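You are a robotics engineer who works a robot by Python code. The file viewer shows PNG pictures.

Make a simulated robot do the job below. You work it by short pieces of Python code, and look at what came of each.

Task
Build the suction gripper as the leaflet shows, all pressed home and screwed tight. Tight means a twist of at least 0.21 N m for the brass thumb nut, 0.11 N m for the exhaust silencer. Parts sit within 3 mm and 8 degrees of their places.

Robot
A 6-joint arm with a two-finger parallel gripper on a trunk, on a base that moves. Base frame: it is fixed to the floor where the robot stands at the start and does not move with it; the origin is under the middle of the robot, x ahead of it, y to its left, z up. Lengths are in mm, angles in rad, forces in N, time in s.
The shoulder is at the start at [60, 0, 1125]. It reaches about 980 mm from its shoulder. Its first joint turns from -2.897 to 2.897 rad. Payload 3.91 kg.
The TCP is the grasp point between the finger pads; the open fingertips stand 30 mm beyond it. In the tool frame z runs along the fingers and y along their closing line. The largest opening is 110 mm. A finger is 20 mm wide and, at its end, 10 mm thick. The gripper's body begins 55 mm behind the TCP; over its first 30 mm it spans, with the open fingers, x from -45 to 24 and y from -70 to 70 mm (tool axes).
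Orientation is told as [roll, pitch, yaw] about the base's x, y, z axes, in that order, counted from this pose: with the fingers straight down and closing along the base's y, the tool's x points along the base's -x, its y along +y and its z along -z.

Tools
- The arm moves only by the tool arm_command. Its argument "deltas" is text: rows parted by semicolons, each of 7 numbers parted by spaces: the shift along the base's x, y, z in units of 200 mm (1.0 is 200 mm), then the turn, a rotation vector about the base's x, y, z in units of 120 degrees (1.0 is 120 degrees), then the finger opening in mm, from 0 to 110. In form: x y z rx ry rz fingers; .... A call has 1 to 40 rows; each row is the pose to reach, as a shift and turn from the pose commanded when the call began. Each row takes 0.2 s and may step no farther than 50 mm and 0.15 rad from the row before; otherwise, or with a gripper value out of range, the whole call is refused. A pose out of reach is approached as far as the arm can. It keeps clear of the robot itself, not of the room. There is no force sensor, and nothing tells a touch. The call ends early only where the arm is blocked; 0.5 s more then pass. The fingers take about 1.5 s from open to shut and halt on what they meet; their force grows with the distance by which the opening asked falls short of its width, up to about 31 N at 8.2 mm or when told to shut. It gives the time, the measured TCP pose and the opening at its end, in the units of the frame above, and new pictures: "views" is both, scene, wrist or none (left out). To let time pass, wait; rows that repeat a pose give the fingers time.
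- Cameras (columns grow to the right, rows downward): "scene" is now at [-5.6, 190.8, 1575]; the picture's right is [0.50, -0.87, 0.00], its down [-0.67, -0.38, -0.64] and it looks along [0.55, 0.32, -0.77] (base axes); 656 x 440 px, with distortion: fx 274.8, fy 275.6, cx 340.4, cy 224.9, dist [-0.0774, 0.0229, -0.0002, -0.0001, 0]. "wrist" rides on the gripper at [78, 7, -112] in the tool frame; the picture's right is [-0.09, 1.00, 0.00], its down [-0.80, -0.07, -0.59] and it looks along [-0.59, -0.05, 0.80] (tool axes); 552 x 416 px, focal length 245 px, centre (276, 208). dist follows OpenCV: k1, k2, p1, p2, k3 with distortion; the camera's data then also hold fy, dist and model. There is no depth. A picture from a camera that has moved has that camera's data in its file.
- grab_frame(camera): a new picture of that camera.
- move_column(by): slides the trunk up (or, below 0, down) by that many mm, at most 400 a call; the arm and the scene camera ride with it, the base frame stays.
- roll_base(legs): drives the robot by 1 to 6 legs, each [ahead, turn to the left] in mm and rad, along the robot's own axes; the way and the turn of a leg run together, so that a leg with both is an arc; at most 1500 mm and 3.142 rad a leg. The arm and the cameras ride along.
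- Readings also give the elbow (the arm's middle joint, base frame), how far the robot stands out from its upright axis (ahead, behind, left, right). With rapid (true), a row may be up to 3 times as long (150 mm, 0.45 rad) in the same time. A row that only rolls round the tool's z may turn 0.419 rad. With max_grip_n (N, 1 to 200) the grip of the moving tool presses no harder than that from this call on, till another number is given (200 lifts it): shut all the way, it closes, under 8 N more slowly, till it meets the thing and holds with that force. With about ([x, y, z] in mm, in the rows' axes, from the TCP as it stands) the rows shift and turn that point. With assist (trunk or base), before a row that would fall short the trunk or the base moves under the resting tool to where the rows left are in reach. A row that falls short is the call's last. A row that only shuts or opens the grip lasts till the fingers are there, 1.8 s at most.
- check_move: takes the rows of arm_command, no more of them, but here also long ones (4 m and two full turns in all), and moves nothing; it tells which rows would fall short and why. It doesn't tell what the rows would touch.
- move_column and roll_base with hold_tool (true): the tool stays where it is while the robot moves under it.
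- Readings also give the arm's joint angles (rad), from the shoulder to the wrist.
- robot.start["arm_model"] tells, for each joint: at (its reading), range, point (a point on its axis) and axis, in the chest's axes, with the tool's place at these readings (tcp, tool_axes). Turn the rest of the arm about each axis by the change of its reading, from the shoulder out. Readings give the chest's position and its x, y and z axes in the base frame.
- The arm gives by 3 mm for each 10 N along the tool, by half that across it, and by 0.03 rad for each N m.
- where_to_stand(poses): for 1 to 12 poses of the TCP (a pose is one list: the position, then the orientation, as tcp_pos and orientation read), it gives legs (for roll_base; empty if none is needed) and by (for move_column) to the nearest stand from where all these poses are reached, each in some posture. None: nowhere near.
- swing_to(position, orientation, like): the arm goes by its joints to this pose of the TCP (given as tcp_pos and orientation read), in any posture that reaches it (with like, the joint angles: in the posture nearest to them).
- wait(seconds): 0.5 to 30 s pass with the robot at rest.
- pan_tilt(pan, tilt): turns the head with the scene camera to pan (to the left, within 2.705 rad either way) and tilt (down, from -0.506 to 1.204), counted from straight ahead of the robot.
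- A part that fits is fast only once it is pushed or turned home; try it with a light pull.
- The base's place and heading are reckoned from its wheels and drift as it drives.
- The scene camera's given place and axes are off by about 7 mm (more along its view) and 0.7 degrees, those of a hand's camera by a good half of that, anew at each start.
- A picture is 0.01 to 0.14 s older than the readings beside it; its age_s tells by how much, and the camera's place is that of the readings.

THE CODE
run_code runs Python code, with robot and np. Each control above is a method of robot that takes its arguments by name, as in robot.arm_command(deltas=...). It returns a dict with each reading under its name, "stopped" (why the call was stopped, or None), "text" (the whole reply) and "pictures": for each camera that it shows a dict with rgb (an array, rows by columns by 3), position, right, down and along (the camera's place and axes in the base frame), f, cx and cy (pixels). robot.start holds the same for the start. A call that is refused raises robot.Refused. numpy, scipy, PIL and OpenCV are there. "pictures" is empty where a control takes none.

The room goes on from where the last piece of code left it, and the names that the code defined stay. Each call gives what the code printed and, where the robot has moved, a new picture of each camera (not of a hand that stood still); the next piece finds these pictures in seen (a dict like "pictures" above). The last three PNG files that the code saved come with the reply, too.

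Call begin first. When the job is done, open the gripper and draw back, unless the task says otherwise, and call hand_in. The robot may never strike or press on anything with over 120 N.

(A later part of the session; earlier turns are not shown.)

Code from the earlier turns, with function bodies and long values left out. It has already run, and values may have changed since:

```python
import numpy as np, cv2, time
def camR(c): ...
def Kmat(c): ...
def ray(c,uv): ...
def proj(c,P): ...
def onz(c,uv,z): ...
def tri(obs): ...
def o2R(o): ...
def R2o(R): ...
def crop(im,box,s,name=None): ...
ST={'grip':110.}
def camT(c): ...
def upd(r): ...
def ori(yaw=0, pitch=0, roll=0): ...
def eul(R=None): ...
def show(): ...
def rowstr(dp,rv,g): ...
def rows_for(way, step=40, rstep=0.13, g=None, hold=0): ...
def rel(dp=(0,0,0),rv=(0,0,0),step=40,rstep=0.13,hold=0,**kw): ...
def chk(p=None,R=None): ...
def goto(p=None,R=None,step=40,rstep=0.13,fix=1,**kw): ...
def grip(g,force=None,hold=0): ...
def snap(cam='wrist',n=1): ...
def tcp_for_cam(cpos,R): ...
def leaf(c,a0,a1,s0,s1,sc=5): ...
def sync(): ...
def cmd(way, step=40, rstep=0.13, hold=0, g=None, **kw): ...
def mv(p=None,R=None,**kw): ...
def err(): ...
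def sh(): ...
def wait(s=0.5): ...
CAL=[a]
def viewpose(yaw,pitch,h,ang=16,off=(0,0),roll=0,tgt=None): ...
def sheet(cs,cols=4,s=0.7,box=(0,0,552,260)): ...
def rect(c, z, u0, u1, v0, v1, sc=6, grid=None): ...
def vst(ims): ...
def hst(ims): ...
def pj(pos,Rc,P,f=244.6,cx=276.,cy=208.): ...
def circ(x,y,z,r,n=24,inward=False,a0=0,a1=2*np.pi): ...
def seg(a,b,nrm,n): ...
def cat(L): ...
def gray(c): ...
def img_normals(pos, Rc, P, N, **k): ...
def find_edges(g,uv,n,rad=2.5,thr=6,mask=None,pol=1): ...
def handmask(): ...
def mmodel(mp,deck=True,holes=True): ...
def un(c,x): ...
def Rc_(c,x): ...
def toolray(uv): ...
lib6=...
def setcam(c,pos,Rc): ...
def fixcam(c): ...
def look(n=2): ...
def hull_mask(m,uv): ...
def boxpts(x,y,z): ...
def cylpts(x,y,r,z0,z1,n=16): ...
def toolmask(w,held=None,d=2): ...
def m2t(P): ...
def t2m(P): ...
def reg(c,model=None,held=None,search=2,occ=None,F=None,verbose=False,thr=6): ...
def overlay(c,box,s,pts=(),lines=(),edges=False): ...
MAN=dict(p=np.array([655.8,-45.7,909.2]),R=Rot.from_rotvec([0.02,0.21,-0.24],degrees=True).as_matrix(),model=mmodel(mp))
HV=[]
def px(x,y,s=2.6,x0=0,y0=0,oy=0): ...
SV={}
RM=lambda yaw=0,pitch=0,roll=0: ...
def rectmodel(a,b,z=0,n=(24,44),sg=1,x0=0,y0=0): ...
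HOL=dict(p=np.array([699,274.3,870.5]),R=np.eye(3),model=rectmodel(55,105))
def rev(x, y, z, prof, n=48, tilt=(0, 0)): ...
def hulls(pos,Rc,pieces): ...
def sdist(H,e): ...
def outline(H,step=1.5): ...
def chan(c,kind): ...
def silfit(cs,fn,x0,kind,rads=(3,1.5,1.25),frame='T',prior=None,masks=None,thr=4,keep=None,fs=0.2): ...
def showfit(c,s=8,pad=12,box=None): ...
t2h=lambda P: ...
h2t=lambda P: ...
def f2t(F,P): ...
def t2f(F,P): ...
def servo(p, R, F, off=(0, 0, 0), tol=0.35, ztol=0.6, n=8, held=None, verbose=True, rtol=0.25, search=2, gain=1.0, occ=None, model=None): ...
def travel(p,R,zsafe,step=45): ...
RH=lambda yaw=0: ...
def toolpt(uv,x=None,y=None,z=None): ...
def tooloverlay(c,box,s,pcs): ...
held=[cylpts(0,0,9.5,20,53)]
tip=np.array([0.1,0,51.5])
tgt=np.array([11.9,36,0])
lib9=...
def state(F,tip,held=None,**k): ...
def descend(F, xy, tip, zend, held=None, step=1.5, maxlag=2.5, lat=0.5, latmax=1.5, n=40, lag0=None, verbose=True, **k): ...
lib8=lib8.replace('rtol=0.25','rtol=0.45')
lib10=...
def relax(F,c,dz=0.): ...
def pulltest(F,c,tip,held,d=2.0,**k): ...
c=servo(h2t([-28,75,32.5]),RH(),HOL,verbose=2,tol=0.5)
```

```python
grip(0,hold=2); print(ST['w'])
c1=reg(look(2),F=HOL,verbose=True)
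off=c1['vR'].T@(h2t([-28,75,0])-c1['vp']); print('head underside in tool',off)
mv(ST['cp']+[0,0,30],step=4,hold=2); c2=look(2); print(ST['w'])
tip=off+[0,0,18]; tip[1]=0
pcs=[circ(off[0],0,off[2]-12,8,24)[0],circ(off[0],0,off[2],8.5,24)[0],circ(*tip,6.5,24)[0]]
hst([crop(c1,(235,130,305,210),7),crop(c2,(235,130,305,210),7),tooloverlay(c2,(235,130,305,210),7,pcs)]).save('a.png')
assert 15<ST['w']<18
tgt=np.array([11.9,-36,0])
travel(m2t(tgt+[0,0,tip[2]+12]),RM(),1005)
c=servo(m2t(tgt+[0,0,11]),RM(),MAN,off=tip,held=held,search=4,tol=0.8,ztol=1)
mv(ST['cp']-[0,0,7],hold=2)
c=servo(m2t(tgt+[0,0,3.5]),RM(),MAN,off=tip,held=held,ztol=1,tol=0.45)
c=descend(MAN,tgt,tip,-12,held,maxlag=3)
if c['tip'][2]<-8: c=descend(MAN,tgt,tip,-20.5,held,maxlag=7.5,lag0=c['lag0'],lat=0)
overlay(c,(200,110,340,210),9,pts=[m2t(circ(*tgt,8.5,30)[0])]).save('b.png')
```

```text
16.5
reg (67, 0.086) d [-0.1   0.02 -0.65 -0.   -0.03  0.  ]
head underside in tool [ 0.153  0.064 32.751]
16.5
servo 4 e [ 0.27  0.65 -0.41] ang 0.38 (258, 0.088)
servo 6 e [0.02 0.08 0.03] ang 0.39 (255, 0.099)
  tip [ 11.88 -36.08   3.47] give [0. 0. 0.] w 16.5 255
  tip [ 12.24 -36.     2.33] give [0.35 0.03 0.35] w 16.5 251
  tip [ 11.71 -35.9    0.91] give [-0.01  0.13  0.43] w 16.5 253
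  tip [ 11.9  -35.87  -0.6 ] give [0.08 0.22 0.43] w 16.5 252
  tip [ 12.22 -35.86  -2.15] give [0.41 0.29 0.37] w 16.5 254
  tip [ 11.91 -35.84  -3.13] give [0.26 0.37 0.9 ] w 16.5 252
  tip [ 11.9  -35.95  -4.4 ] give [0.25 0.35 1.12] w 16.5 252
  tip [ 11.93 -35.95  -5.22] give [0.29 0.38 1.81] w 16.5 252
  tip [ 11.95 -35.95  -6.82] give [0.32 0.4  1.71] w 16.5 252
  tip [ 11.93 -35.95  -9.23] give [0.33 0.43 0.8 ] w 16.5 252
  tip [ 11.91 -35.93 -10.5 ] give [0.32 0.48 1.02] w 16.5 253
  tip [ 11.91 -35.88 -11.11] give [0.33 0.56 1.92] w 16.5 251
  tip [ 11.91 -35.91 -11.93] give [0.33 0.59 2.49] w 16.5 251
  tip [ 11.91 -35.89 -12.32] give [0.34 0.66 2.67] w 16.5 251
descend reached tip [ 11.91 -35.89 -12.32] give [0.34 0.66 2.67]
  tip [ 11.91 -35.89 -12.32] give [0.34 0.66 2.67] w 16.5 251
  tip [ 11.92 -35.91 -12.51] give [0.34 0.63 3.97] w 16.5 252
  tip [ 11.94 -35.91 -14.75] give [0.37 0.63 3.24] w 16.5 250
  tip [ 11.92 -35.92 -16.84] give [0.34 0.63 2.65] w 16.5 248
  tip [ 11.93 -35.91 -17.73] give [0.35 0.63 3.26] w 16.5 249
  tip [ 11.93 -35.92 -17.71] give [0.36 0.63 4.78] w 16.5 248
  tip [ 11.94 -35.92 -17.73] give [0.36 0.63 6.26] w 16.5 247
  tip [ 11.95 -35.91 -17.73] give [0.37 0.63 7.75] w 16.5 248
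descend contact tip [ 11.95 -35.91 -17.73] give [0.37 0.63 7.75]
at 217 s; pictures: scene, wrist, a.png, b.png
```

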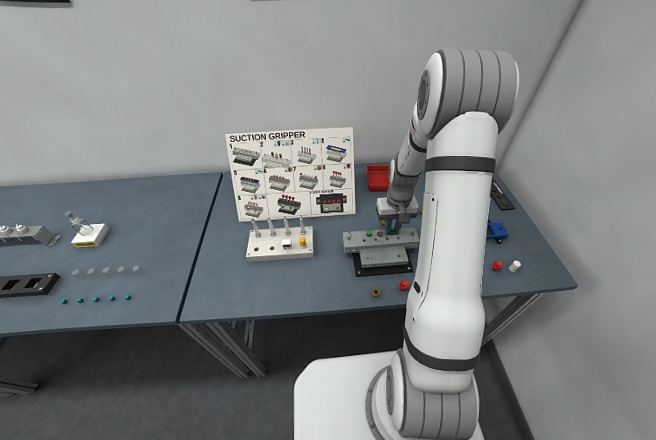

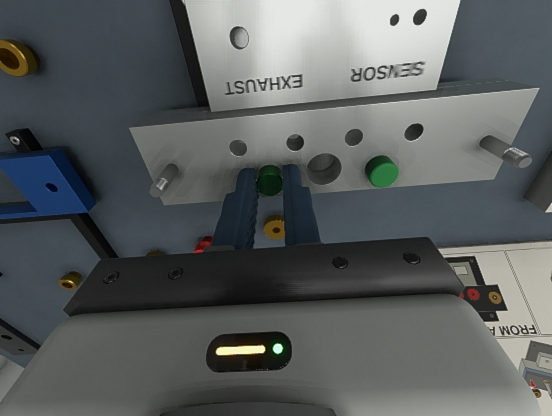

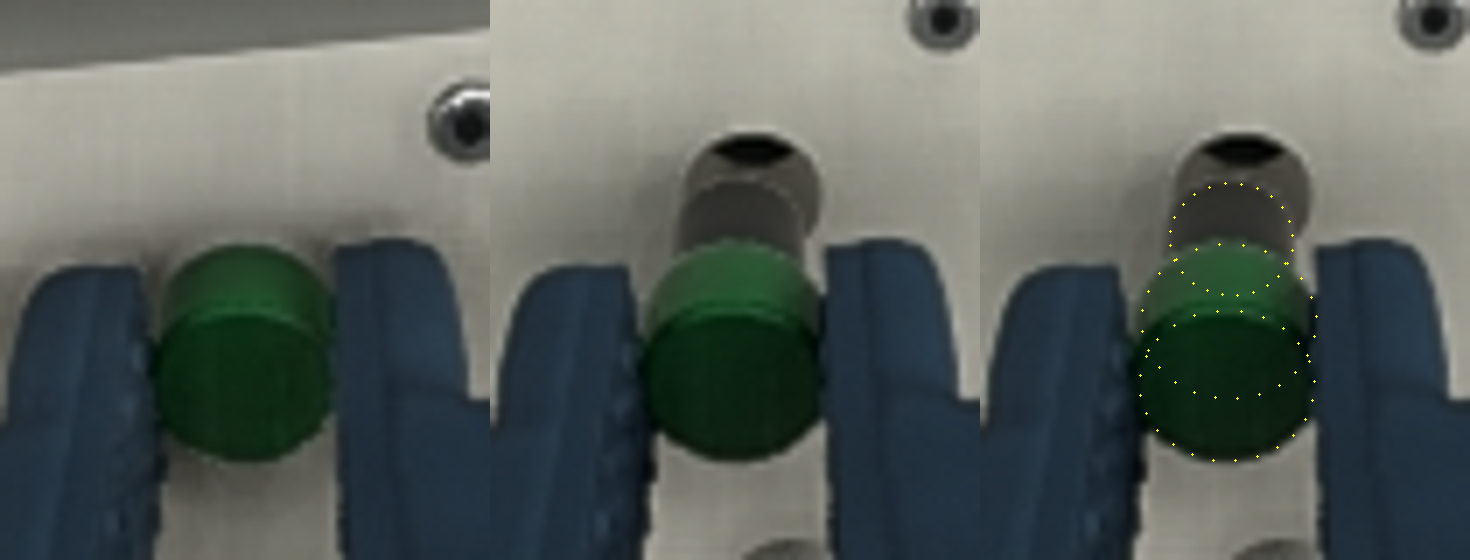

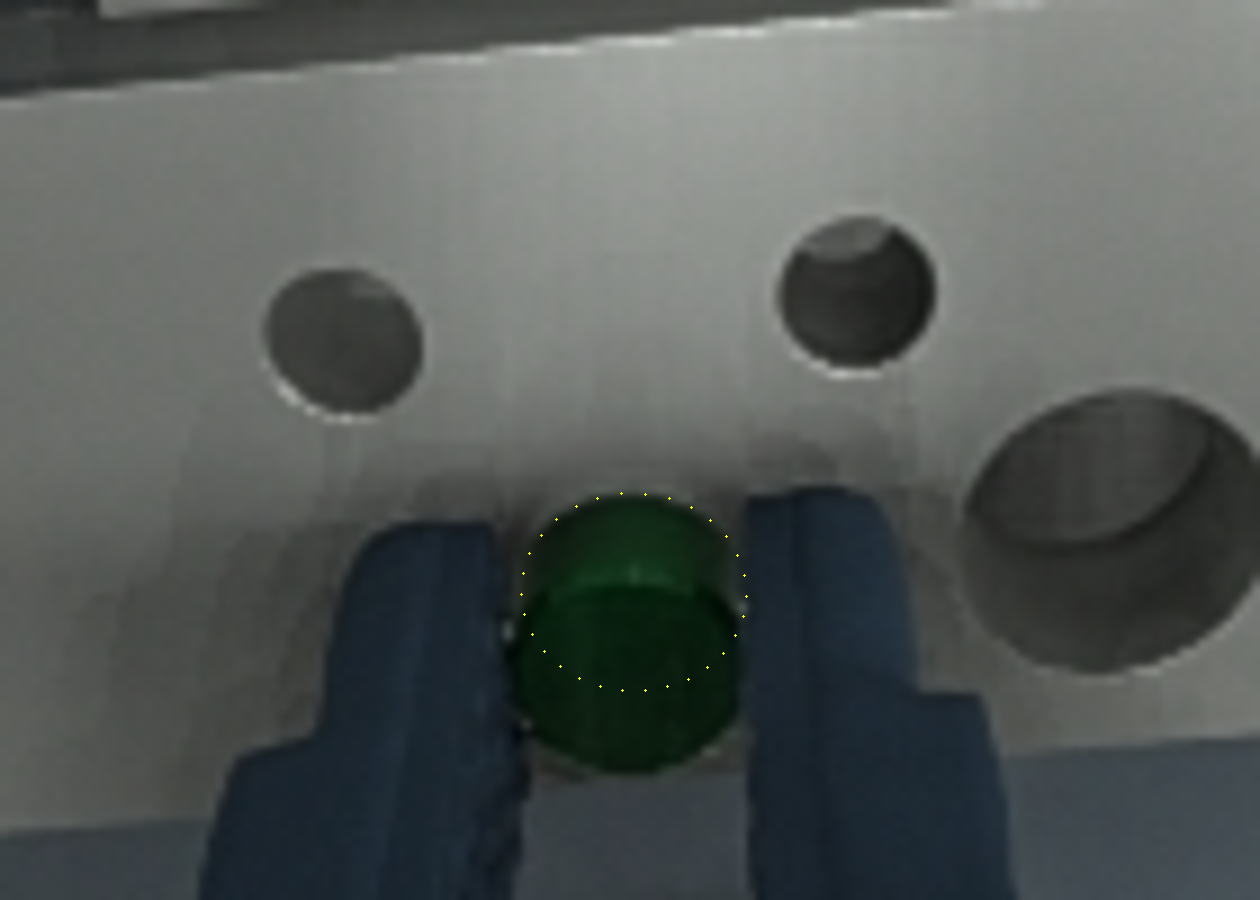

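```python
c=pulltest(MAN,c,tip,held)
relax(MAN,c,-1); grip(25,hold=1); mv(ST['cp']+[0,0,40],step=10,hold=1)
MAN['occ'].append(cylpts(11.9,-36,9,0,12))
grip(60)
FV=[]
for i,args in enumerate([(0,0,190,5),(0,25,200,12),(-70,15,200,12),(40,10,200,14)]):
    p,R=viewpose(*args,tgt=[532,-453,868])
    print(p,chk(p,R)['text'])
    if i==0: travel(p,R,1000)
    else: mv(p,R,hold=1)
    wait(); FV.append(look(3))
FV+= [fixcam(SV['filt']),fixcam(SV['filt2'])]
x,q=silfit(FV,lambda x:rev(x[0],x[1],x[2],[[(x[3],0),(x[3],x[4])]]),[532,-453,851,10.8,34],'bright',rads=(4,2,1.5)); print(x,q)
hst([showfit(c,5) for c in FV[:4]]).save('a.png')
```

```text
pull: rose 0.03 give [-0.05  0.01 -1.97]
[ 593.44  -460.     945.277] every row is in reach
[ 529.662 -460.     959.185] every row is in reach
[ 530.05  -468.11   958.205] every row is in reach
[ 547.926 -448.774  953.955] every row is in reach
[ 532.151 -454.174  851.014   10.721   33.25 ] (468, 0.427)
at 235 s; pictures: scene, wrist, a.png
```

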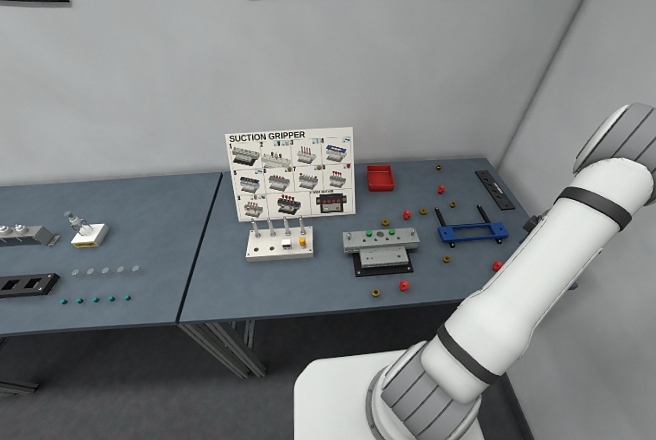

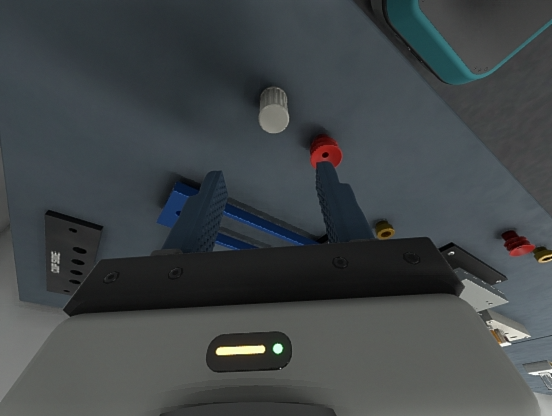

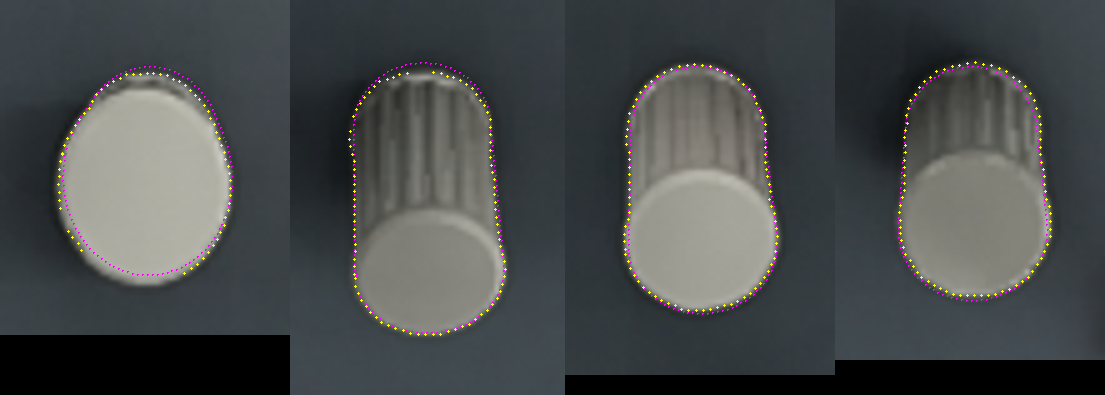

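```python
cc=reg(CAL[1])
hst([overlay(cc,(240,95,320,160),8,pts=[m2t(circ(10.3,0,-d,11.75,40)[0]),m2t(circ(-10.1,18,-d2,5.4,24)[0]),m2t(circ(-10.1,-18,-d2,5.4,24)[0])]) for d,d2 in ((20,14),(23,17))]).save('b.png')
grip(38)
mv([532.2,-454,935],ori(0),hold=2)
def locate(c,prof,x0,kind,zsig=0.3,rads=(4,2,1.25),**k):
    x,q=silfit([c],lambda x:rev(x[0],x[1],x[2],prof),x0,kind,rads=rads,prior=[20,20,zsig],**k); return x,q
FPROF=[[(11,0),(11,33.8)]]
c=look(2); x,q=locate(c,FPROF,[532.2,-454,851],'bright'); print(x,q,c['vp'],ST['cp'])
ims=[showfit(c,6)]
d=x+[0,0,33.8+30-8.5]-c['vp']; mv(ST['cp']+[d[0],d[1],0],hold=2); mv(ST['cp']+[0,0,d[2]+1],step=8,hold=2)
c=look(2); x,q=locate(c,FPROF,x,'bright'); print(x,q,c['vp'],ST['cp'], c['vR'].T@(x-c['vp']))
ims.append(showfit(c,6)); hst(ims).save('a.png')
```

```text
[ 533.758 -454.211  846.784] (79, 0.158) [ 532.001 -452.942  934.196] [ 532.2 -454.   935. ]
[ 534.279 -454.311  846.934] (93, 0.15) [ 534.649 -453.52   903.423] [ 533.957 -455.269  903.889] [ 0.129 -0.695 56.491]
at 240 s; pictures: scene, wrist, b.png, a.png
```

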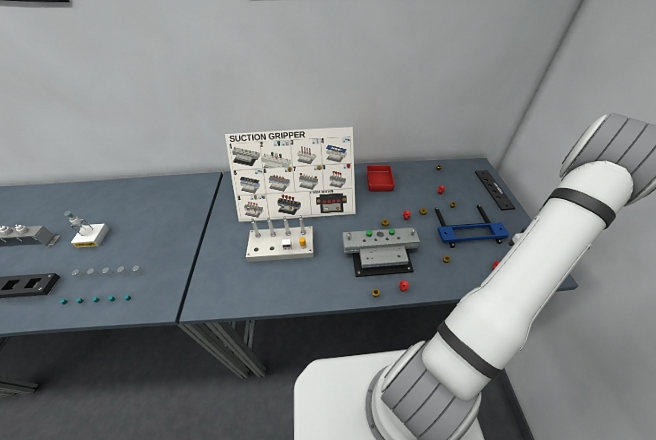

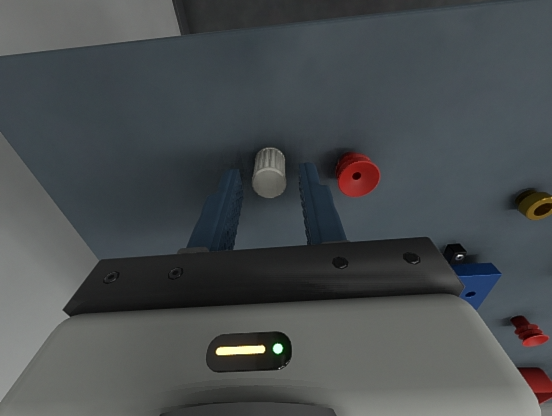

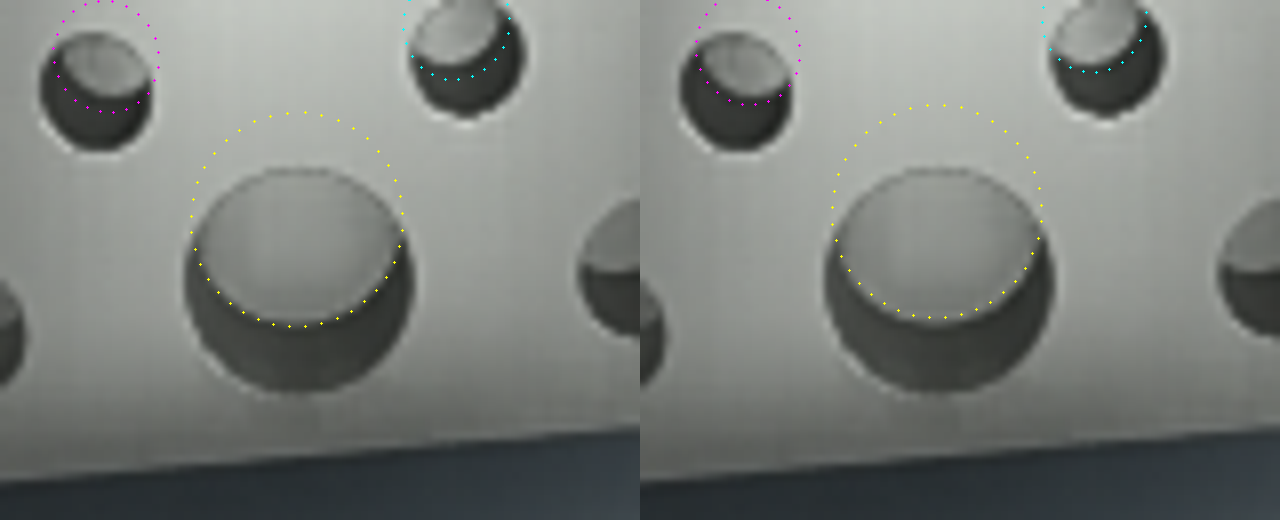

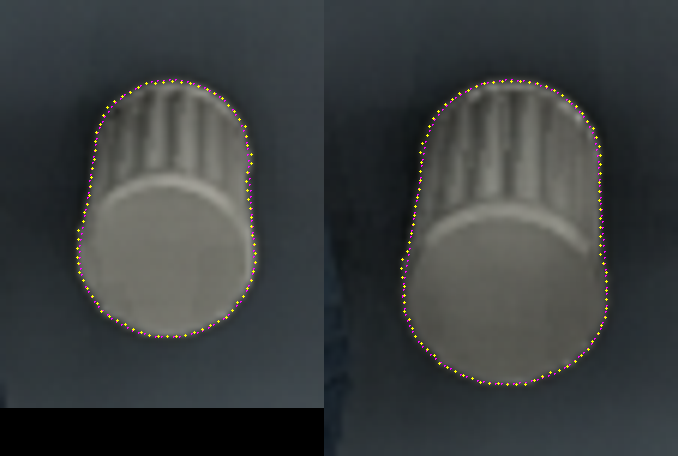

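```python
mv(ST['cp']+[-1.5,-0.6,1],hold=2)
c0=look(2)
grip(0,hold=2); print(ST['w']); c1=look(2); print(c1['vp'])
mv(ST['cp']+[0,0,30],step=8,hold=1); c2=look(2); print(ST['w'])
def inhand(c,prof,x0,kind,prior=(10,10,0.01),rads=(3,1.5,1.25),tilt=False,mask=None,**k):
    # prof heights are measured upward from the part's bottom; x0 = bottom centre in the tool frame
    pr=[[(r,-h) for r,h in pc] for pc in prof]
    m=toolmask(c['w'],d=0) if mask is None else mask
    fixz=prior[2]<0.05
    fn=lambda x:rev(x[0],x[1],x0[2] if fixz else x[2],pr,tilt=(x[3],0) if tilt else (0,0))
    x,q=silfit([c],fn,list(x0[:3])+([0.] if tilt else []),kind,rads=rads,frame='tool',masks=[m],prior=list(prior)+([0.1] if tilt else []),**k)
    return x,q
x,q=inhand(c2,[[(10.75,0),(10.75,33.3)]],[0,0,53.5],'bright'); print(x,q)
hst([crop(c,(235,130,305,210),7) for c in (c0,c1)]+[showfit(c2,7,box=(235,130,305,210))]).save('a.png')
assert 19<ST['w']<23
held=[cylpts(0,0,12.5,17,58)]; tip=np.array([x[0],0,53.5])
travel(m2t([0,-72,tip[2]+10]),RM(),1010)
c=servo(m2t([0,-72,7]),RM(),MAN,off=tip,held=held,search=4,tol=1,ztol=1)
c=descend(MAN,[0,-72],tip,-8,held,maxlag=2.6,lat=0)
```

```text
20.4
[ 532.923 -456.267  903.839]
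20.4
[ 0.   0.  53.5] (0, 0.0)
servo 3 e [-0.38  0.05 -0.53] ang 0.14 (272, 0.124)
  tip [  0.38 -72.05   7.53] give [0. 0. 0.] w 20.4 272
  tip [ -0.07 -71.98   6.04] give [-0.45  0.07  0.02] w 20.4 275
  tip [  0.22 -70.96   4.78] give [-0.16  1.09  0.25] w 20.4 272
  tip [ -0.07 -70.92   2.74] give [-0.45  1.13 -0.28] w 20.4 272
  tip [ -1.   -70.79   1.58] give [-1.38  1.26  0.05] w 20.4 272
  tip [ -0.85 -70.77   0.4 ] give [-1.23  1.28  0.37] w 20.4 268
  tip [ -0.85 -70.77   0.37] give [-1.23  1.28  1.85] w 20.4 268
  tip [ -0.83 -70.77   0.37] give [-1.2   1.28  3.2 ] w 20.4 268
descend contact tip [ -0.83 -70.77   0.37] give [-1.2   1.28  3.2 ]
at 254 s; pictures: scene, wrist, a.png
```

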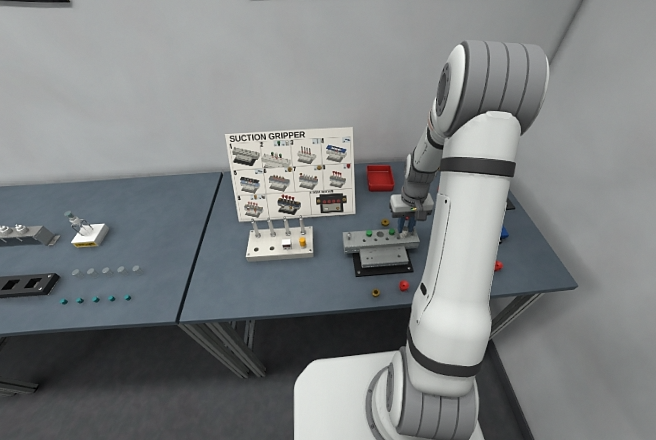

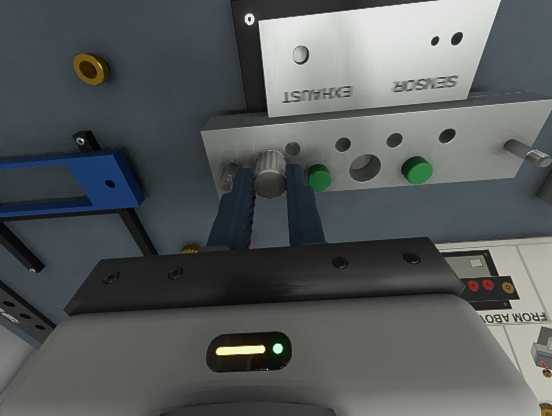

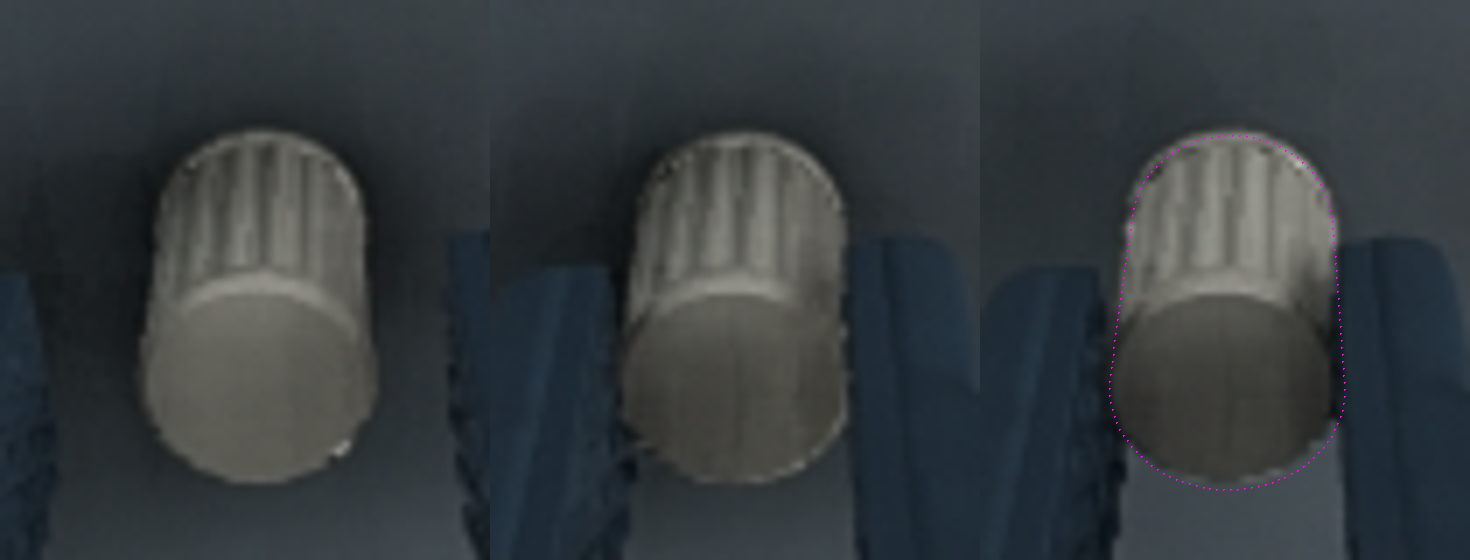

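```python
lib6=lib6.replace("return binary_dilation(m>0,iterations=d)","return binary_dilation(m>0,iterations=d) if d>0 else m>0"); open('lib6.py','w').write(lib6); exec(lib6)
relax(MAN,c); mv(ST['cp']+[0,0,22],hold=1)
x,q=inhand(c2,[[(10.75,0),(10.75,33.3)]],[0,0,53.87],'bright',keep=lambda U,N:N[:,1]<0.2); print(x,q)
im=showfit(c2,7,box=(235,130,305,210))
tip=np.array([x[0],0,53.87]); tgt=np.array([10.3,0,0])
mv(m2t(tgt+[0,0,tip[2]+22]),RM(),hold=1)
c=servo(m2t(tgt+[0,0,18]),RM(),MAN,off=tip,held=held,search=3,tol=0.8,ztol=1)
mv(ST['cp']-[0,0,13],step=7,hold=2)
c=servo(m2t(tgt+[0,0,3.5]),RM(),MAN,off=tip,held=held,ztol=1,tol=0.45)
hst([im,overlay(c,(235,130,305,210),7,pts=[m2t(circ(*tgt,11.75,30)[0])])]).save('a.png')
c=descend(MAN,tgt,tip,-14,held,maxlag=3)
if c['tip'][2]<-8: c=descend(MAN,tgt,tip,-23,held,maxlag=7.5,lag0=c['lag0'],lat=0)
overlay(c,(200,110,340,210),9,pts=[m2t(circ(*tgt,11.75,30)[0])]).save('b.png')
```

```text
[ 0.525 -0.083 53.87 ] (36, 0.139)
servo 3 e [-0.2  -0.05  0.31] ang 0.12 (248, 0.115)
servo 2 e [ 0.12  0.25 -0.53] ang 0.14 (227, 0.106)
  tip [10.18 -0.25  4.02] give [0. 0. 0.] w 20.4 228
  tip [10.67 -0.18  2.23] give [ 0.43 -0.05 -0.29] w 20.4 226
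  tip [11.02  0.35  0.71] give [ 0.97  0.38 -0.31] w 20.4 223
  tip [10.94  0.41 -1.58] give [ 1.25  0.62 -1.1 ] w 20.4 225
  tip [ 9.92 -0.27 -1.96] give [0.55 0.14 0.02] w 20.4 225
  tip [ 9.87 -0.18 -3.96] give [ 0.31  0.1  -0.48] w 20.4 224
  tip [ 9.99 -0.14 -5.22] give [ 0.21  0.05 -0.24] w 20.4 225
  tip [ 9.85 -0.02 -6.41] give [-0.08  0.09  0.08] w 20.4 225
  tip [ 9.86  0.03 -7.79] give [-0.3   0.13  0.19] w 20.4 226
  tip [10.12  0.04 -9.73] give [-0.25  0.16 -0.25] w 20.4 224
  tip [ 10.46   0.07 -10.95] give [-0.01  0.21  0.03] w 20.4 223
  tip [ 10.59   0.1  -13.21] give [ 0.2   0.27 -0.73] w 20.4 220
  tip [ 10.77   0.1  -14.55] give [ 0.52  0.33 -0.78] w 20.4 222
descend reached tip [ 10.77   0.1  -14.55] give [ 0.52  0.33 -0.78]
  tip [ 10.77   0.1  -14.55] give [ 0.52  0.33 -0.78] w 20.4 222
  tip [ 10.8   -0.58 -16.92] give [ 0.56 -0.35 -1.65] w 20.4 220
  tip [ 10.88  -0.55 -17.13] give [ 0.64 -0.32 -0.36] w 20.4 220
  tip [ 11.12   0.45 -17.43] give [0.87 0.68 0.83] w 20.4 220
  tip [ 11.19   0.41 -19.8 ] give [ 0.95  0.64 -0.03] w 20.4 220
  tip [ 11.22   0.38 -21.09] give [0.98 0.6  0.18] w 20.4 220
  tip [ 11.24   0.36 -21.92] give [0.99 0.59 0.85] w 20.4 217
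  tip [ 11.24   0.36 -21.97] give [1.   0.59 2.3 ] w 20.4 217
  tip [ 11.25   0.36 -21.98] give [1.01 0.59 3.79] w 20.4 217
  tip [ 11.26   0.35 -22.01] give [1.02 0.58 5.26] w 20.4 217
  tip [ 11.29   0.35 -22.06] give [1.05 0.57 6.7 ] w 20.4 217
  tip [ 11.45   0.37 -22.24] give [1.21 0.59 7.92] w 20.4 218
descend contact tip [ 11.45   0.37 -22.24] give [1.21 0.59 7.92]
at 277 s; pictures: scene, wrist, a.png, b.png
```

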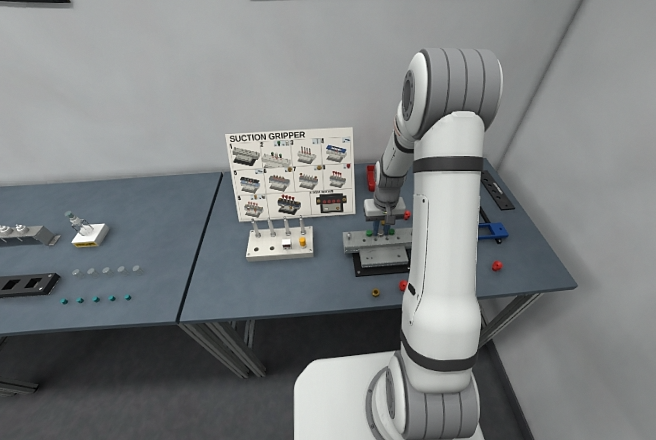

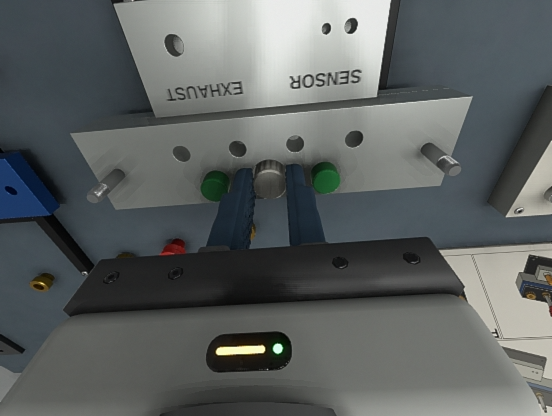

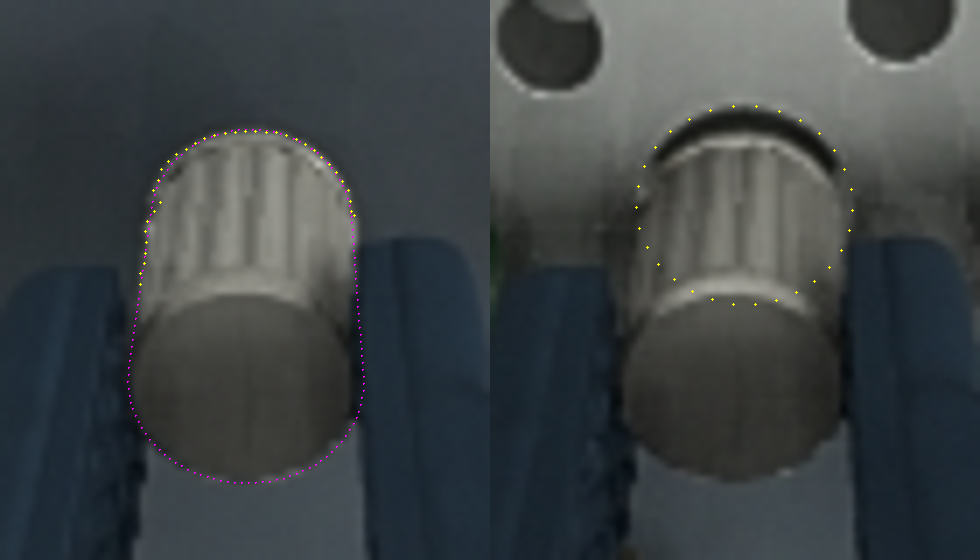

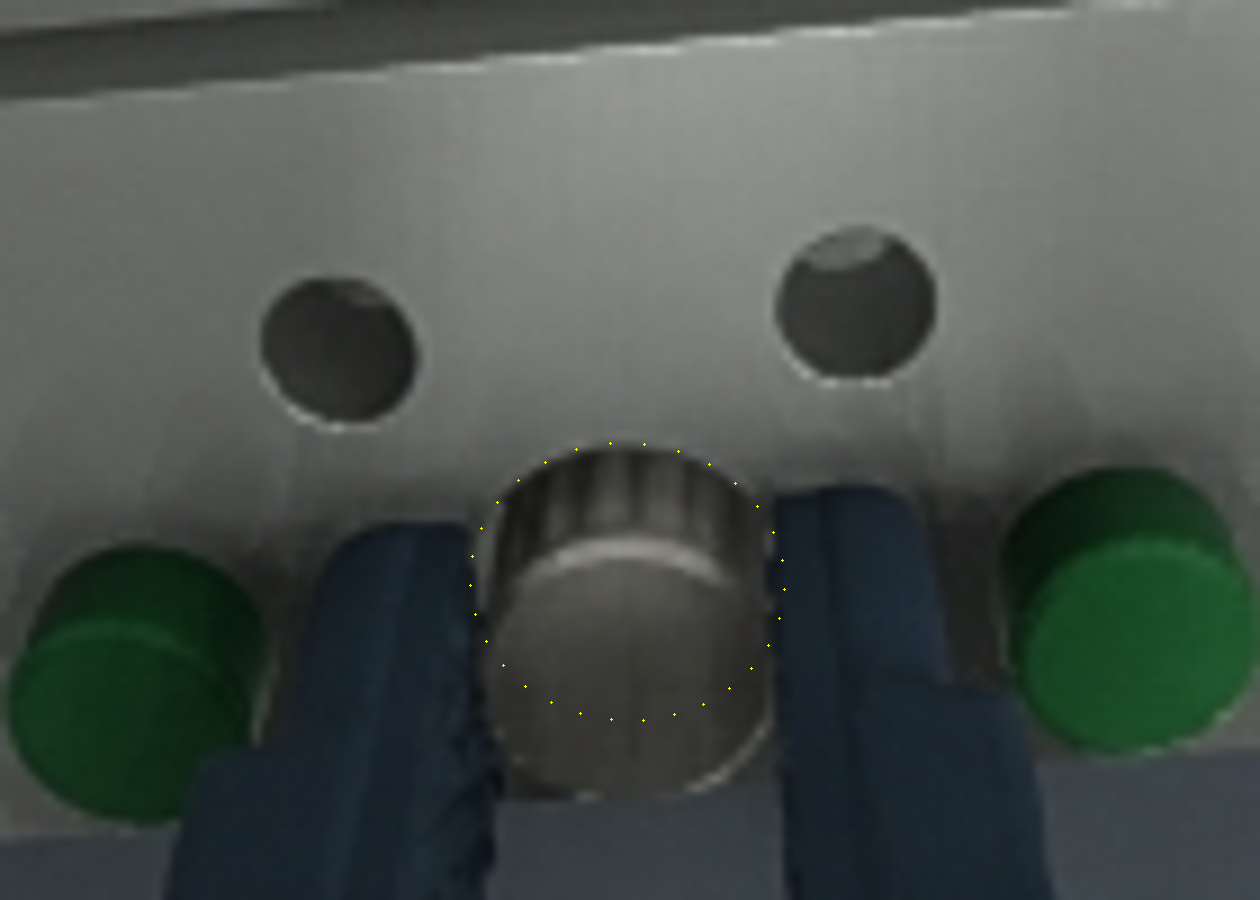

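```python
l0=c['lag0']
c=pulltest(MAN,c,tip,held)
c=descend(MAN,tgt,tip,-23,held,maxlag=4,lag0=l0,lat=0.6)
relax(MAN,c,-0.5); grip(26,hold=1); mv(ST['cp']+[0,0,45],step=8,hold=1)
MAN['occ'].append(cylpts(10.3,0,12,0,12))
grip(50); c=reg(look(3),verbose=True); overlay(c,(160,80,400,220),6,pts=[m2t(circ(10.3,0,11.5,10.75,30)[0]),m2t(circ(11.9,36,12,8,30)[0]),m2t(circ(11.9,-36,12,8,30)[0])]).save('a.png')
for c_ in HV: reg(c_,F=HOL,search=3)
hst([crop(HV[1],(195,130,370,210),5),crop(HV[3],(330,70,400,180),4)]).save('b.png')
F={'st4':[(510,519),(540,1177),(444,340),(708,1227)],'st3':[(644,509),(659,1169),(575,430),(777,1161)],'st2':[(781,499),(782,1160),(678,499),(866,1078)],'st1':[None,(907,1150),(762,558),(980,970)]}
for k,v in F.items():
    P_,r_=tri([(HV[i],px(*uv,oy=650*(i%2))) for i,uv in enumerate(v) if uv]); print(k,t2h(P_),r_)
```

```text
pull: rose 2.01 give [-0.12 -0.15  0.01]
  tip [ 11.33   0.21 -20.23] give [-0.12 -0.15  0.01] w 20.4 218
  tip [ 11.33   0.21 -22.05] give [ 0.5  -0.03 -0.31] w 20.4 219
  tip [ 11.26  -0.12 -22.12] give [ 1.05 -0.23  1.07] w 20.4 219
  tip [ 11.23  -0.13 -22.16] give [ 1.28 -0.32  2.4 ] w 20.4 219
  tip [ 11.21  -0.14 -22.19] give [ 1.26 -0.4   3.71] w 20.4 219
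  tip [ 11.27  -0.05 -22.21] give [ 1.31 -0.4   4.58] w 20.4 218
descend contact tip [ 11.27  -0.05 -22.21] give [ 1.31 -0.4   4.58]
reg (233, 0.104) d [-0.36  0.67 -0.45 -0.03 -0.01  0.02]
st4 [ 28.741 -75.25   79.852] [array([ 0.3, -0.3]), array([-0. ,  0.5]), array([ 0.1, -0.9]), array([0.3, 0.2])]
st3 [ 28.001 -25.036  80.696] [array([-0. , -0.2]), array([0.1, 0.4]), array([ 0.1, -0.6]), array([0.3, 0.1])]
st2 [28.366 24.944 80.078] [array([-0.1, -0.1]), array([-0.3,  0.1]), array([0. , 0.2]), array([ 0.1, -0.4])]
st1 [28.468 75.097 79.916] [array([-0.3,  0.3]), array([ 0.1, -0. ]), array([ 0.1, -0.6])]
at 286 s; pictures: scene, wrist, a.png, b.png
```

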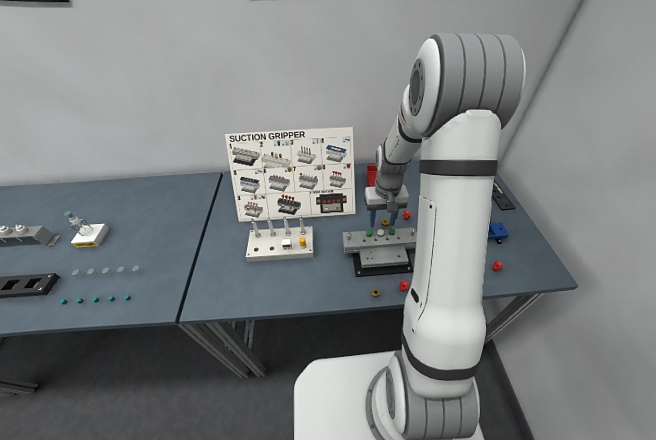

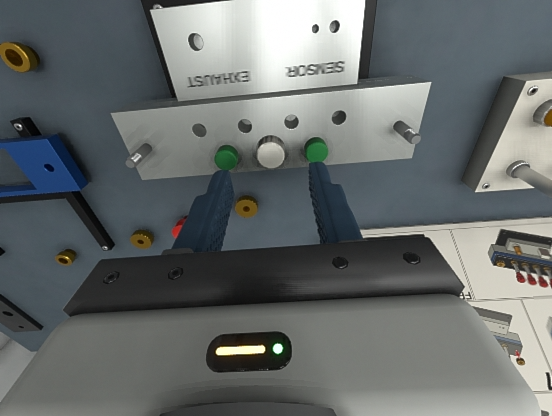

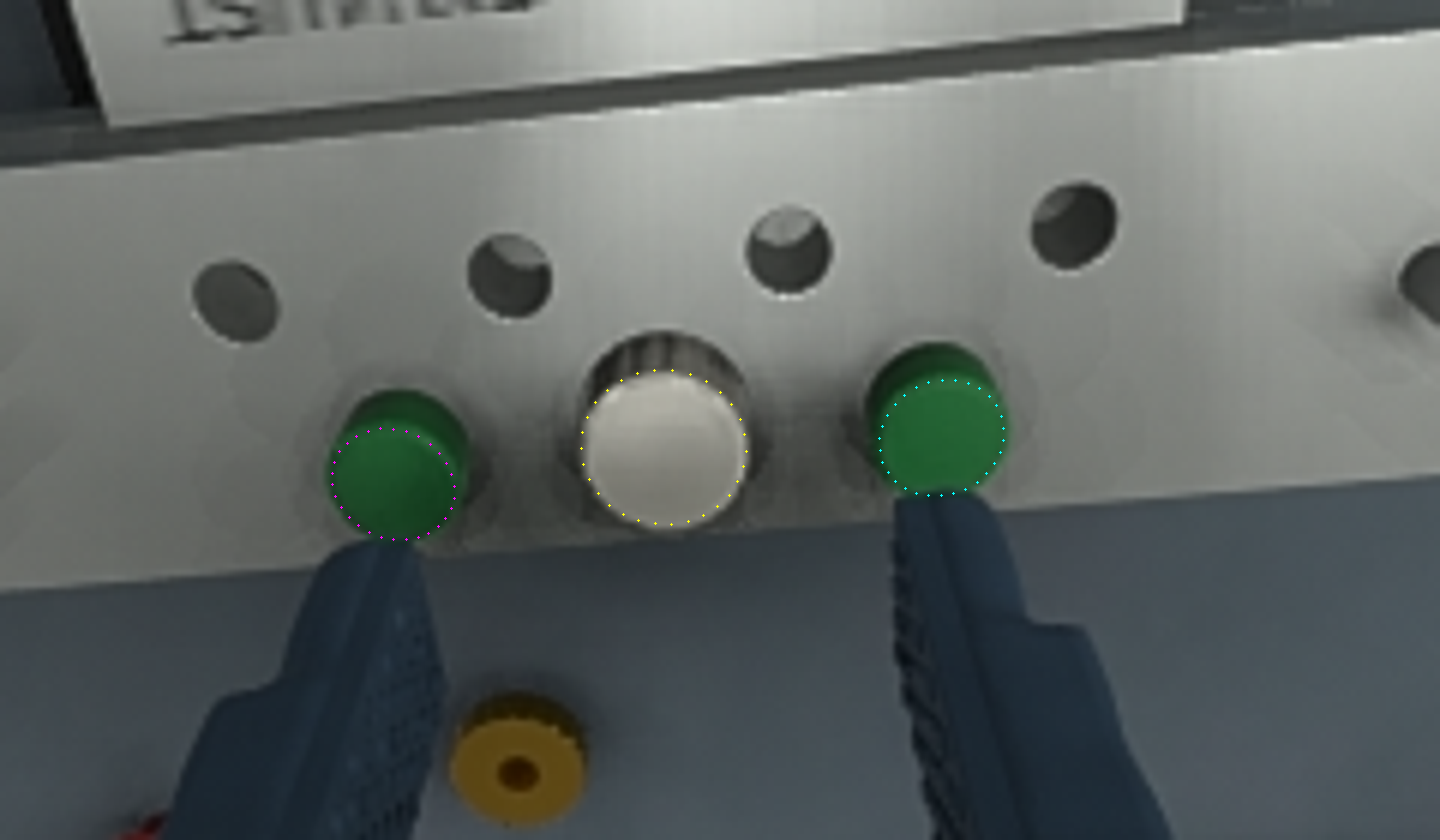

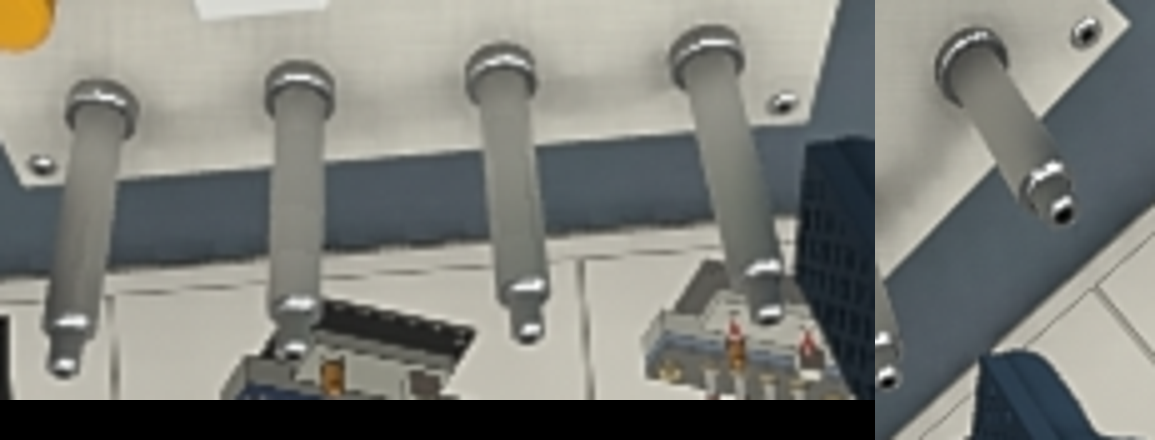

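```python
def pick_stem(y):
    grip(28)
    travel(h2t([28,y,125]),RH(),1060)
    c=servo(h2t([28,y,122]),RH(),HOL,search=4,tol=1.0,ztol=2)
    mv(ST['cp']-[0,0,61],step=20,hold=2)
    c=servo(h2t([28,y,60]),RH(),HOL,tol=0.45,ztol=1.5)
    c0=c
    grip(0,hold=2); print('w',ST['w'])
    c1=reg(look(2),F=HOL,verbose=True)
    off=c1['vR'].T@(h2t([28,y,0])-c1['vp']); print('collar underside in tool',off, 'ypr',eul(HOL['R'].T@c1['vR']))
    mv(ST['cp']+[0,0,24],step=4); mv(ST['cp']+[0,0,30],step=15,hold=2); c2=look(3); print('w',ST['w'])
    return off,c0,c1,c2
off,c0,c1,c2=pick_stem(-75)
pcs=[circ(off[0],0,off[2],7.5,24)[0],circ(off[0],0,off[2]+18,4.5,24)[0]]
bx=(240,105,300,250)
hst([crop(c0,bx,6),crop(c1,bx,6),crop(c2,bx,6),tooloverlay(c2,bx,6,pcs)]).save('a.png')
```

```text
servo 1 e [-0.6   0.06 -0.62] ang 0.18 (119, 0.09)
servo 3 e [ 0.44  0.11 -0.35] ang 0.17 (86, 0.094)
w 10.7
reg (90, 0.08) d [ 0.    0.74 -0.38 -0.07 -0.01  0.  ]
collar underside in tool [-0.265  0.165 61.017] ypr [ 0.047 -0.151 -0.101]
w 10.7
at 298 s; pictures: scene, wrist, a.png
```

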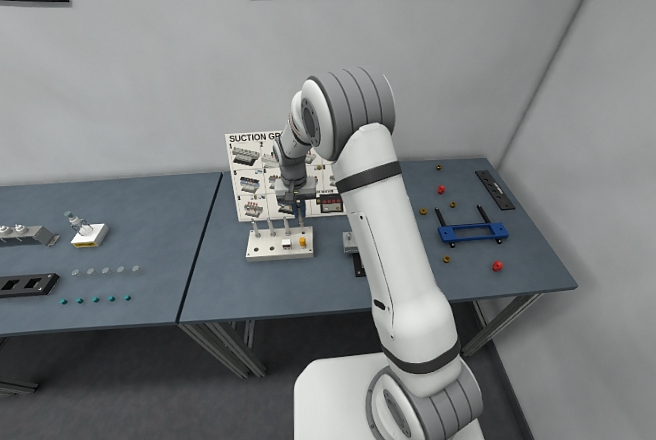

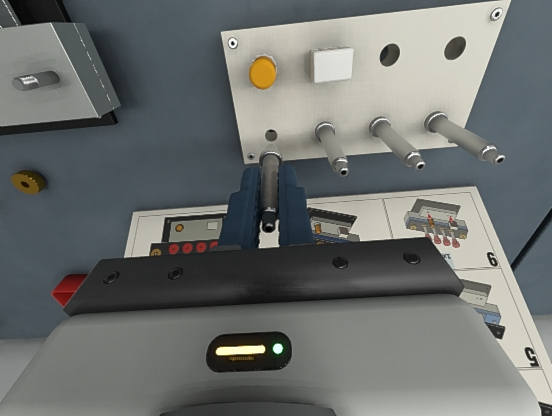

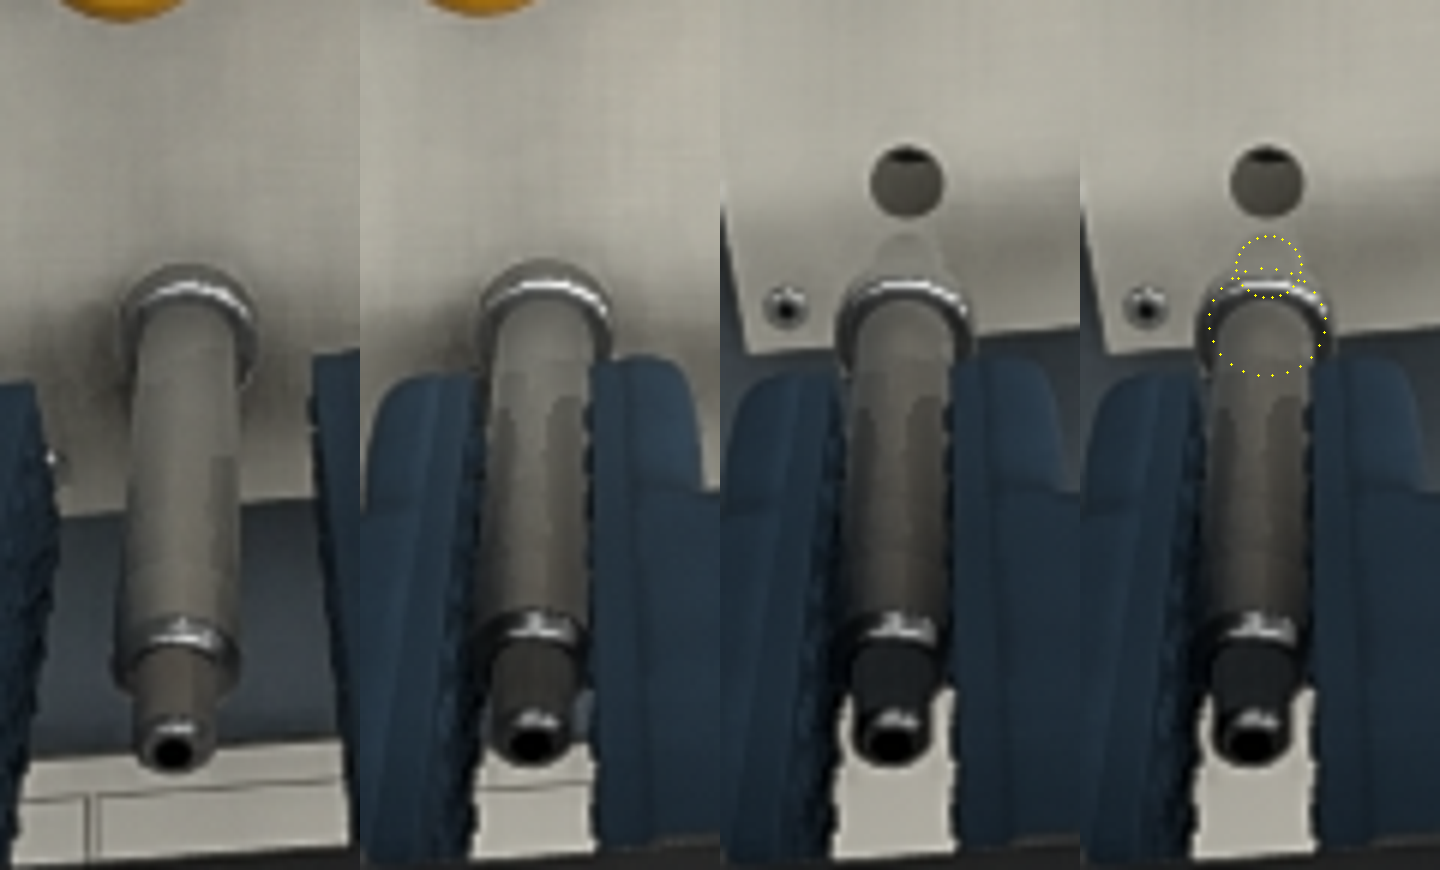

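```python
def put_stem(y,off):
    tip=np.array([off[0],0,off[2]+18]); tgt=np.array([-10.1,y,0]); held=[cylpts(0,0,9.5,-25,off[2]+1),cylpts(0,0,5.5,off[2],off[2]+19)]
    travel(m2t(tgt+[0,0,tip[2]+22]),RM(),1085)
    c=servo(m2t(tgt+[0,0,20]),RM(),MAN,off=tip,held=held,search=4,tol=0.9,ztol=1.5)
    mv(ST['cp']-[0,0,15],step=8,hold=2)
    c=servo(m2t(tgt+[0,0,3]),RM(),MAN,off=tip,held=held,ztol=1,tol=0.4)
    overlay(c,(235,110,305,200),7,pts=[m2t(circ(*tgt,5.4,30)[0])]).save('a.png')
    c=descend(MAN,tgt,tip,-10,held,maxlag=3)
    if c['tip'][2]<-7: c=descend(MAN,tgt,tip,-19.5,held,maxlag=7.5,lag0=c['lag0'],lat=0.3,latmax=0.7)
    overlay(c,(200,110,340,250),7,pts=[m2t(circ(*tgt,8.5,30)[0])]).save('b.png')
    return c,tip,held,tgt
c,tip,held,tgt=put_stem(-54,off)
```

```text
servo 2 e [-0.01  0.32  0.32] ang 0.16 (250, 0.107)
servo 2 e [ 0.02 -0.34  0.07] ang 0.14 (234, 0.108)
  tip [-10.12 -53.66   2.93] give [0. 0. 0.] w 10.7 234
  tip [ -9.93 -53.64   1.23] give [ 0.18  0.19 -0.2 ] w 10.7 230
  tip [-10.43 -54.23  -0.23] give [-0.24 -0.22 -0.16] w 10.7 231
  tip [-10.36 -54.26  -2.43] give [-0.33 -0.37 -0.86] w 10.7 230
  tip [-10.28 -54.2   -3.88] give [-0.38 -0.43 -0.82] w 10.7 231
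  tip [-10.03 -53.66  -5.16] give [-0.22  0.01 -0.6 ] w 10.7 229
  tip [-10.46 -53.73  -6.53] give [-0.62  0.1  -0.46] w 10.7 228
  tip [-10.43 -53.69  -8.06] give [-0.76  0.28 -0.49] w 10.7 228
  tip [ -9.91 -54.16  -9.57] give [-0.41 -0.03 -0.5 ] w 10.7 229
  tip [ -9.89 -54.12  -9.84] give [-0.29 -0.08  0.16] w 10.7 229
  tip [-10.31 -54.02 -10.85] give [-0.61 -0.03 -0.19] w 10.7 231
descend reached tip [-10.31 -54.02 -10.85] give [-0.61 -0.03 -0.19]
  tip [-10.31 -54.02 -10.85] give [-0.61 -0.03 -0.19] w 10.7 231
  tip [-10.21 -53.94 -12.23] give [-0.58  0.04 -0.07] w 10.7 228
  tip [-10.04 -53.92 -13.72] give [-0.44  0.08 -0.06] w 10.7 229
  tip [-10.   -53.7  -14.97] give [-0.38  0.33  0.19] w 10.7 230
  tip [ -9.93 -53.69 -16.4 ] give [-0.28  0.43  0.26] w 10.7 229
  tip [ -9.93 -53.7  -17.61] give [-0.23  0.51  0.54] w 10.7 230
  tip [ -9.91 -53.69 -17.64] give [-0.16  0.61  2.02] w 10.7 230
  tip [ -9.9  -53.69 -17.64] give [-0.09  0.7   3.51] w 10.7 229
  tip [ -9.89 -53.71 -17.64] give [-0.03  0.78  5.02] w 10.7 229
  tip [ -9.88 -53.73 -17.63] give [0.05 0.84 6.53] w 10.7 228
  tip [ -9.83 -53.79 -17.67] give [0.16 0.86 7.99] w 10.7 229
descend contact tip [ -9.83 -53.79 -17.67] give [0.16 0.86 7.99]
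at 320 s; pictures: scene, wrist, a.png, b.png
```

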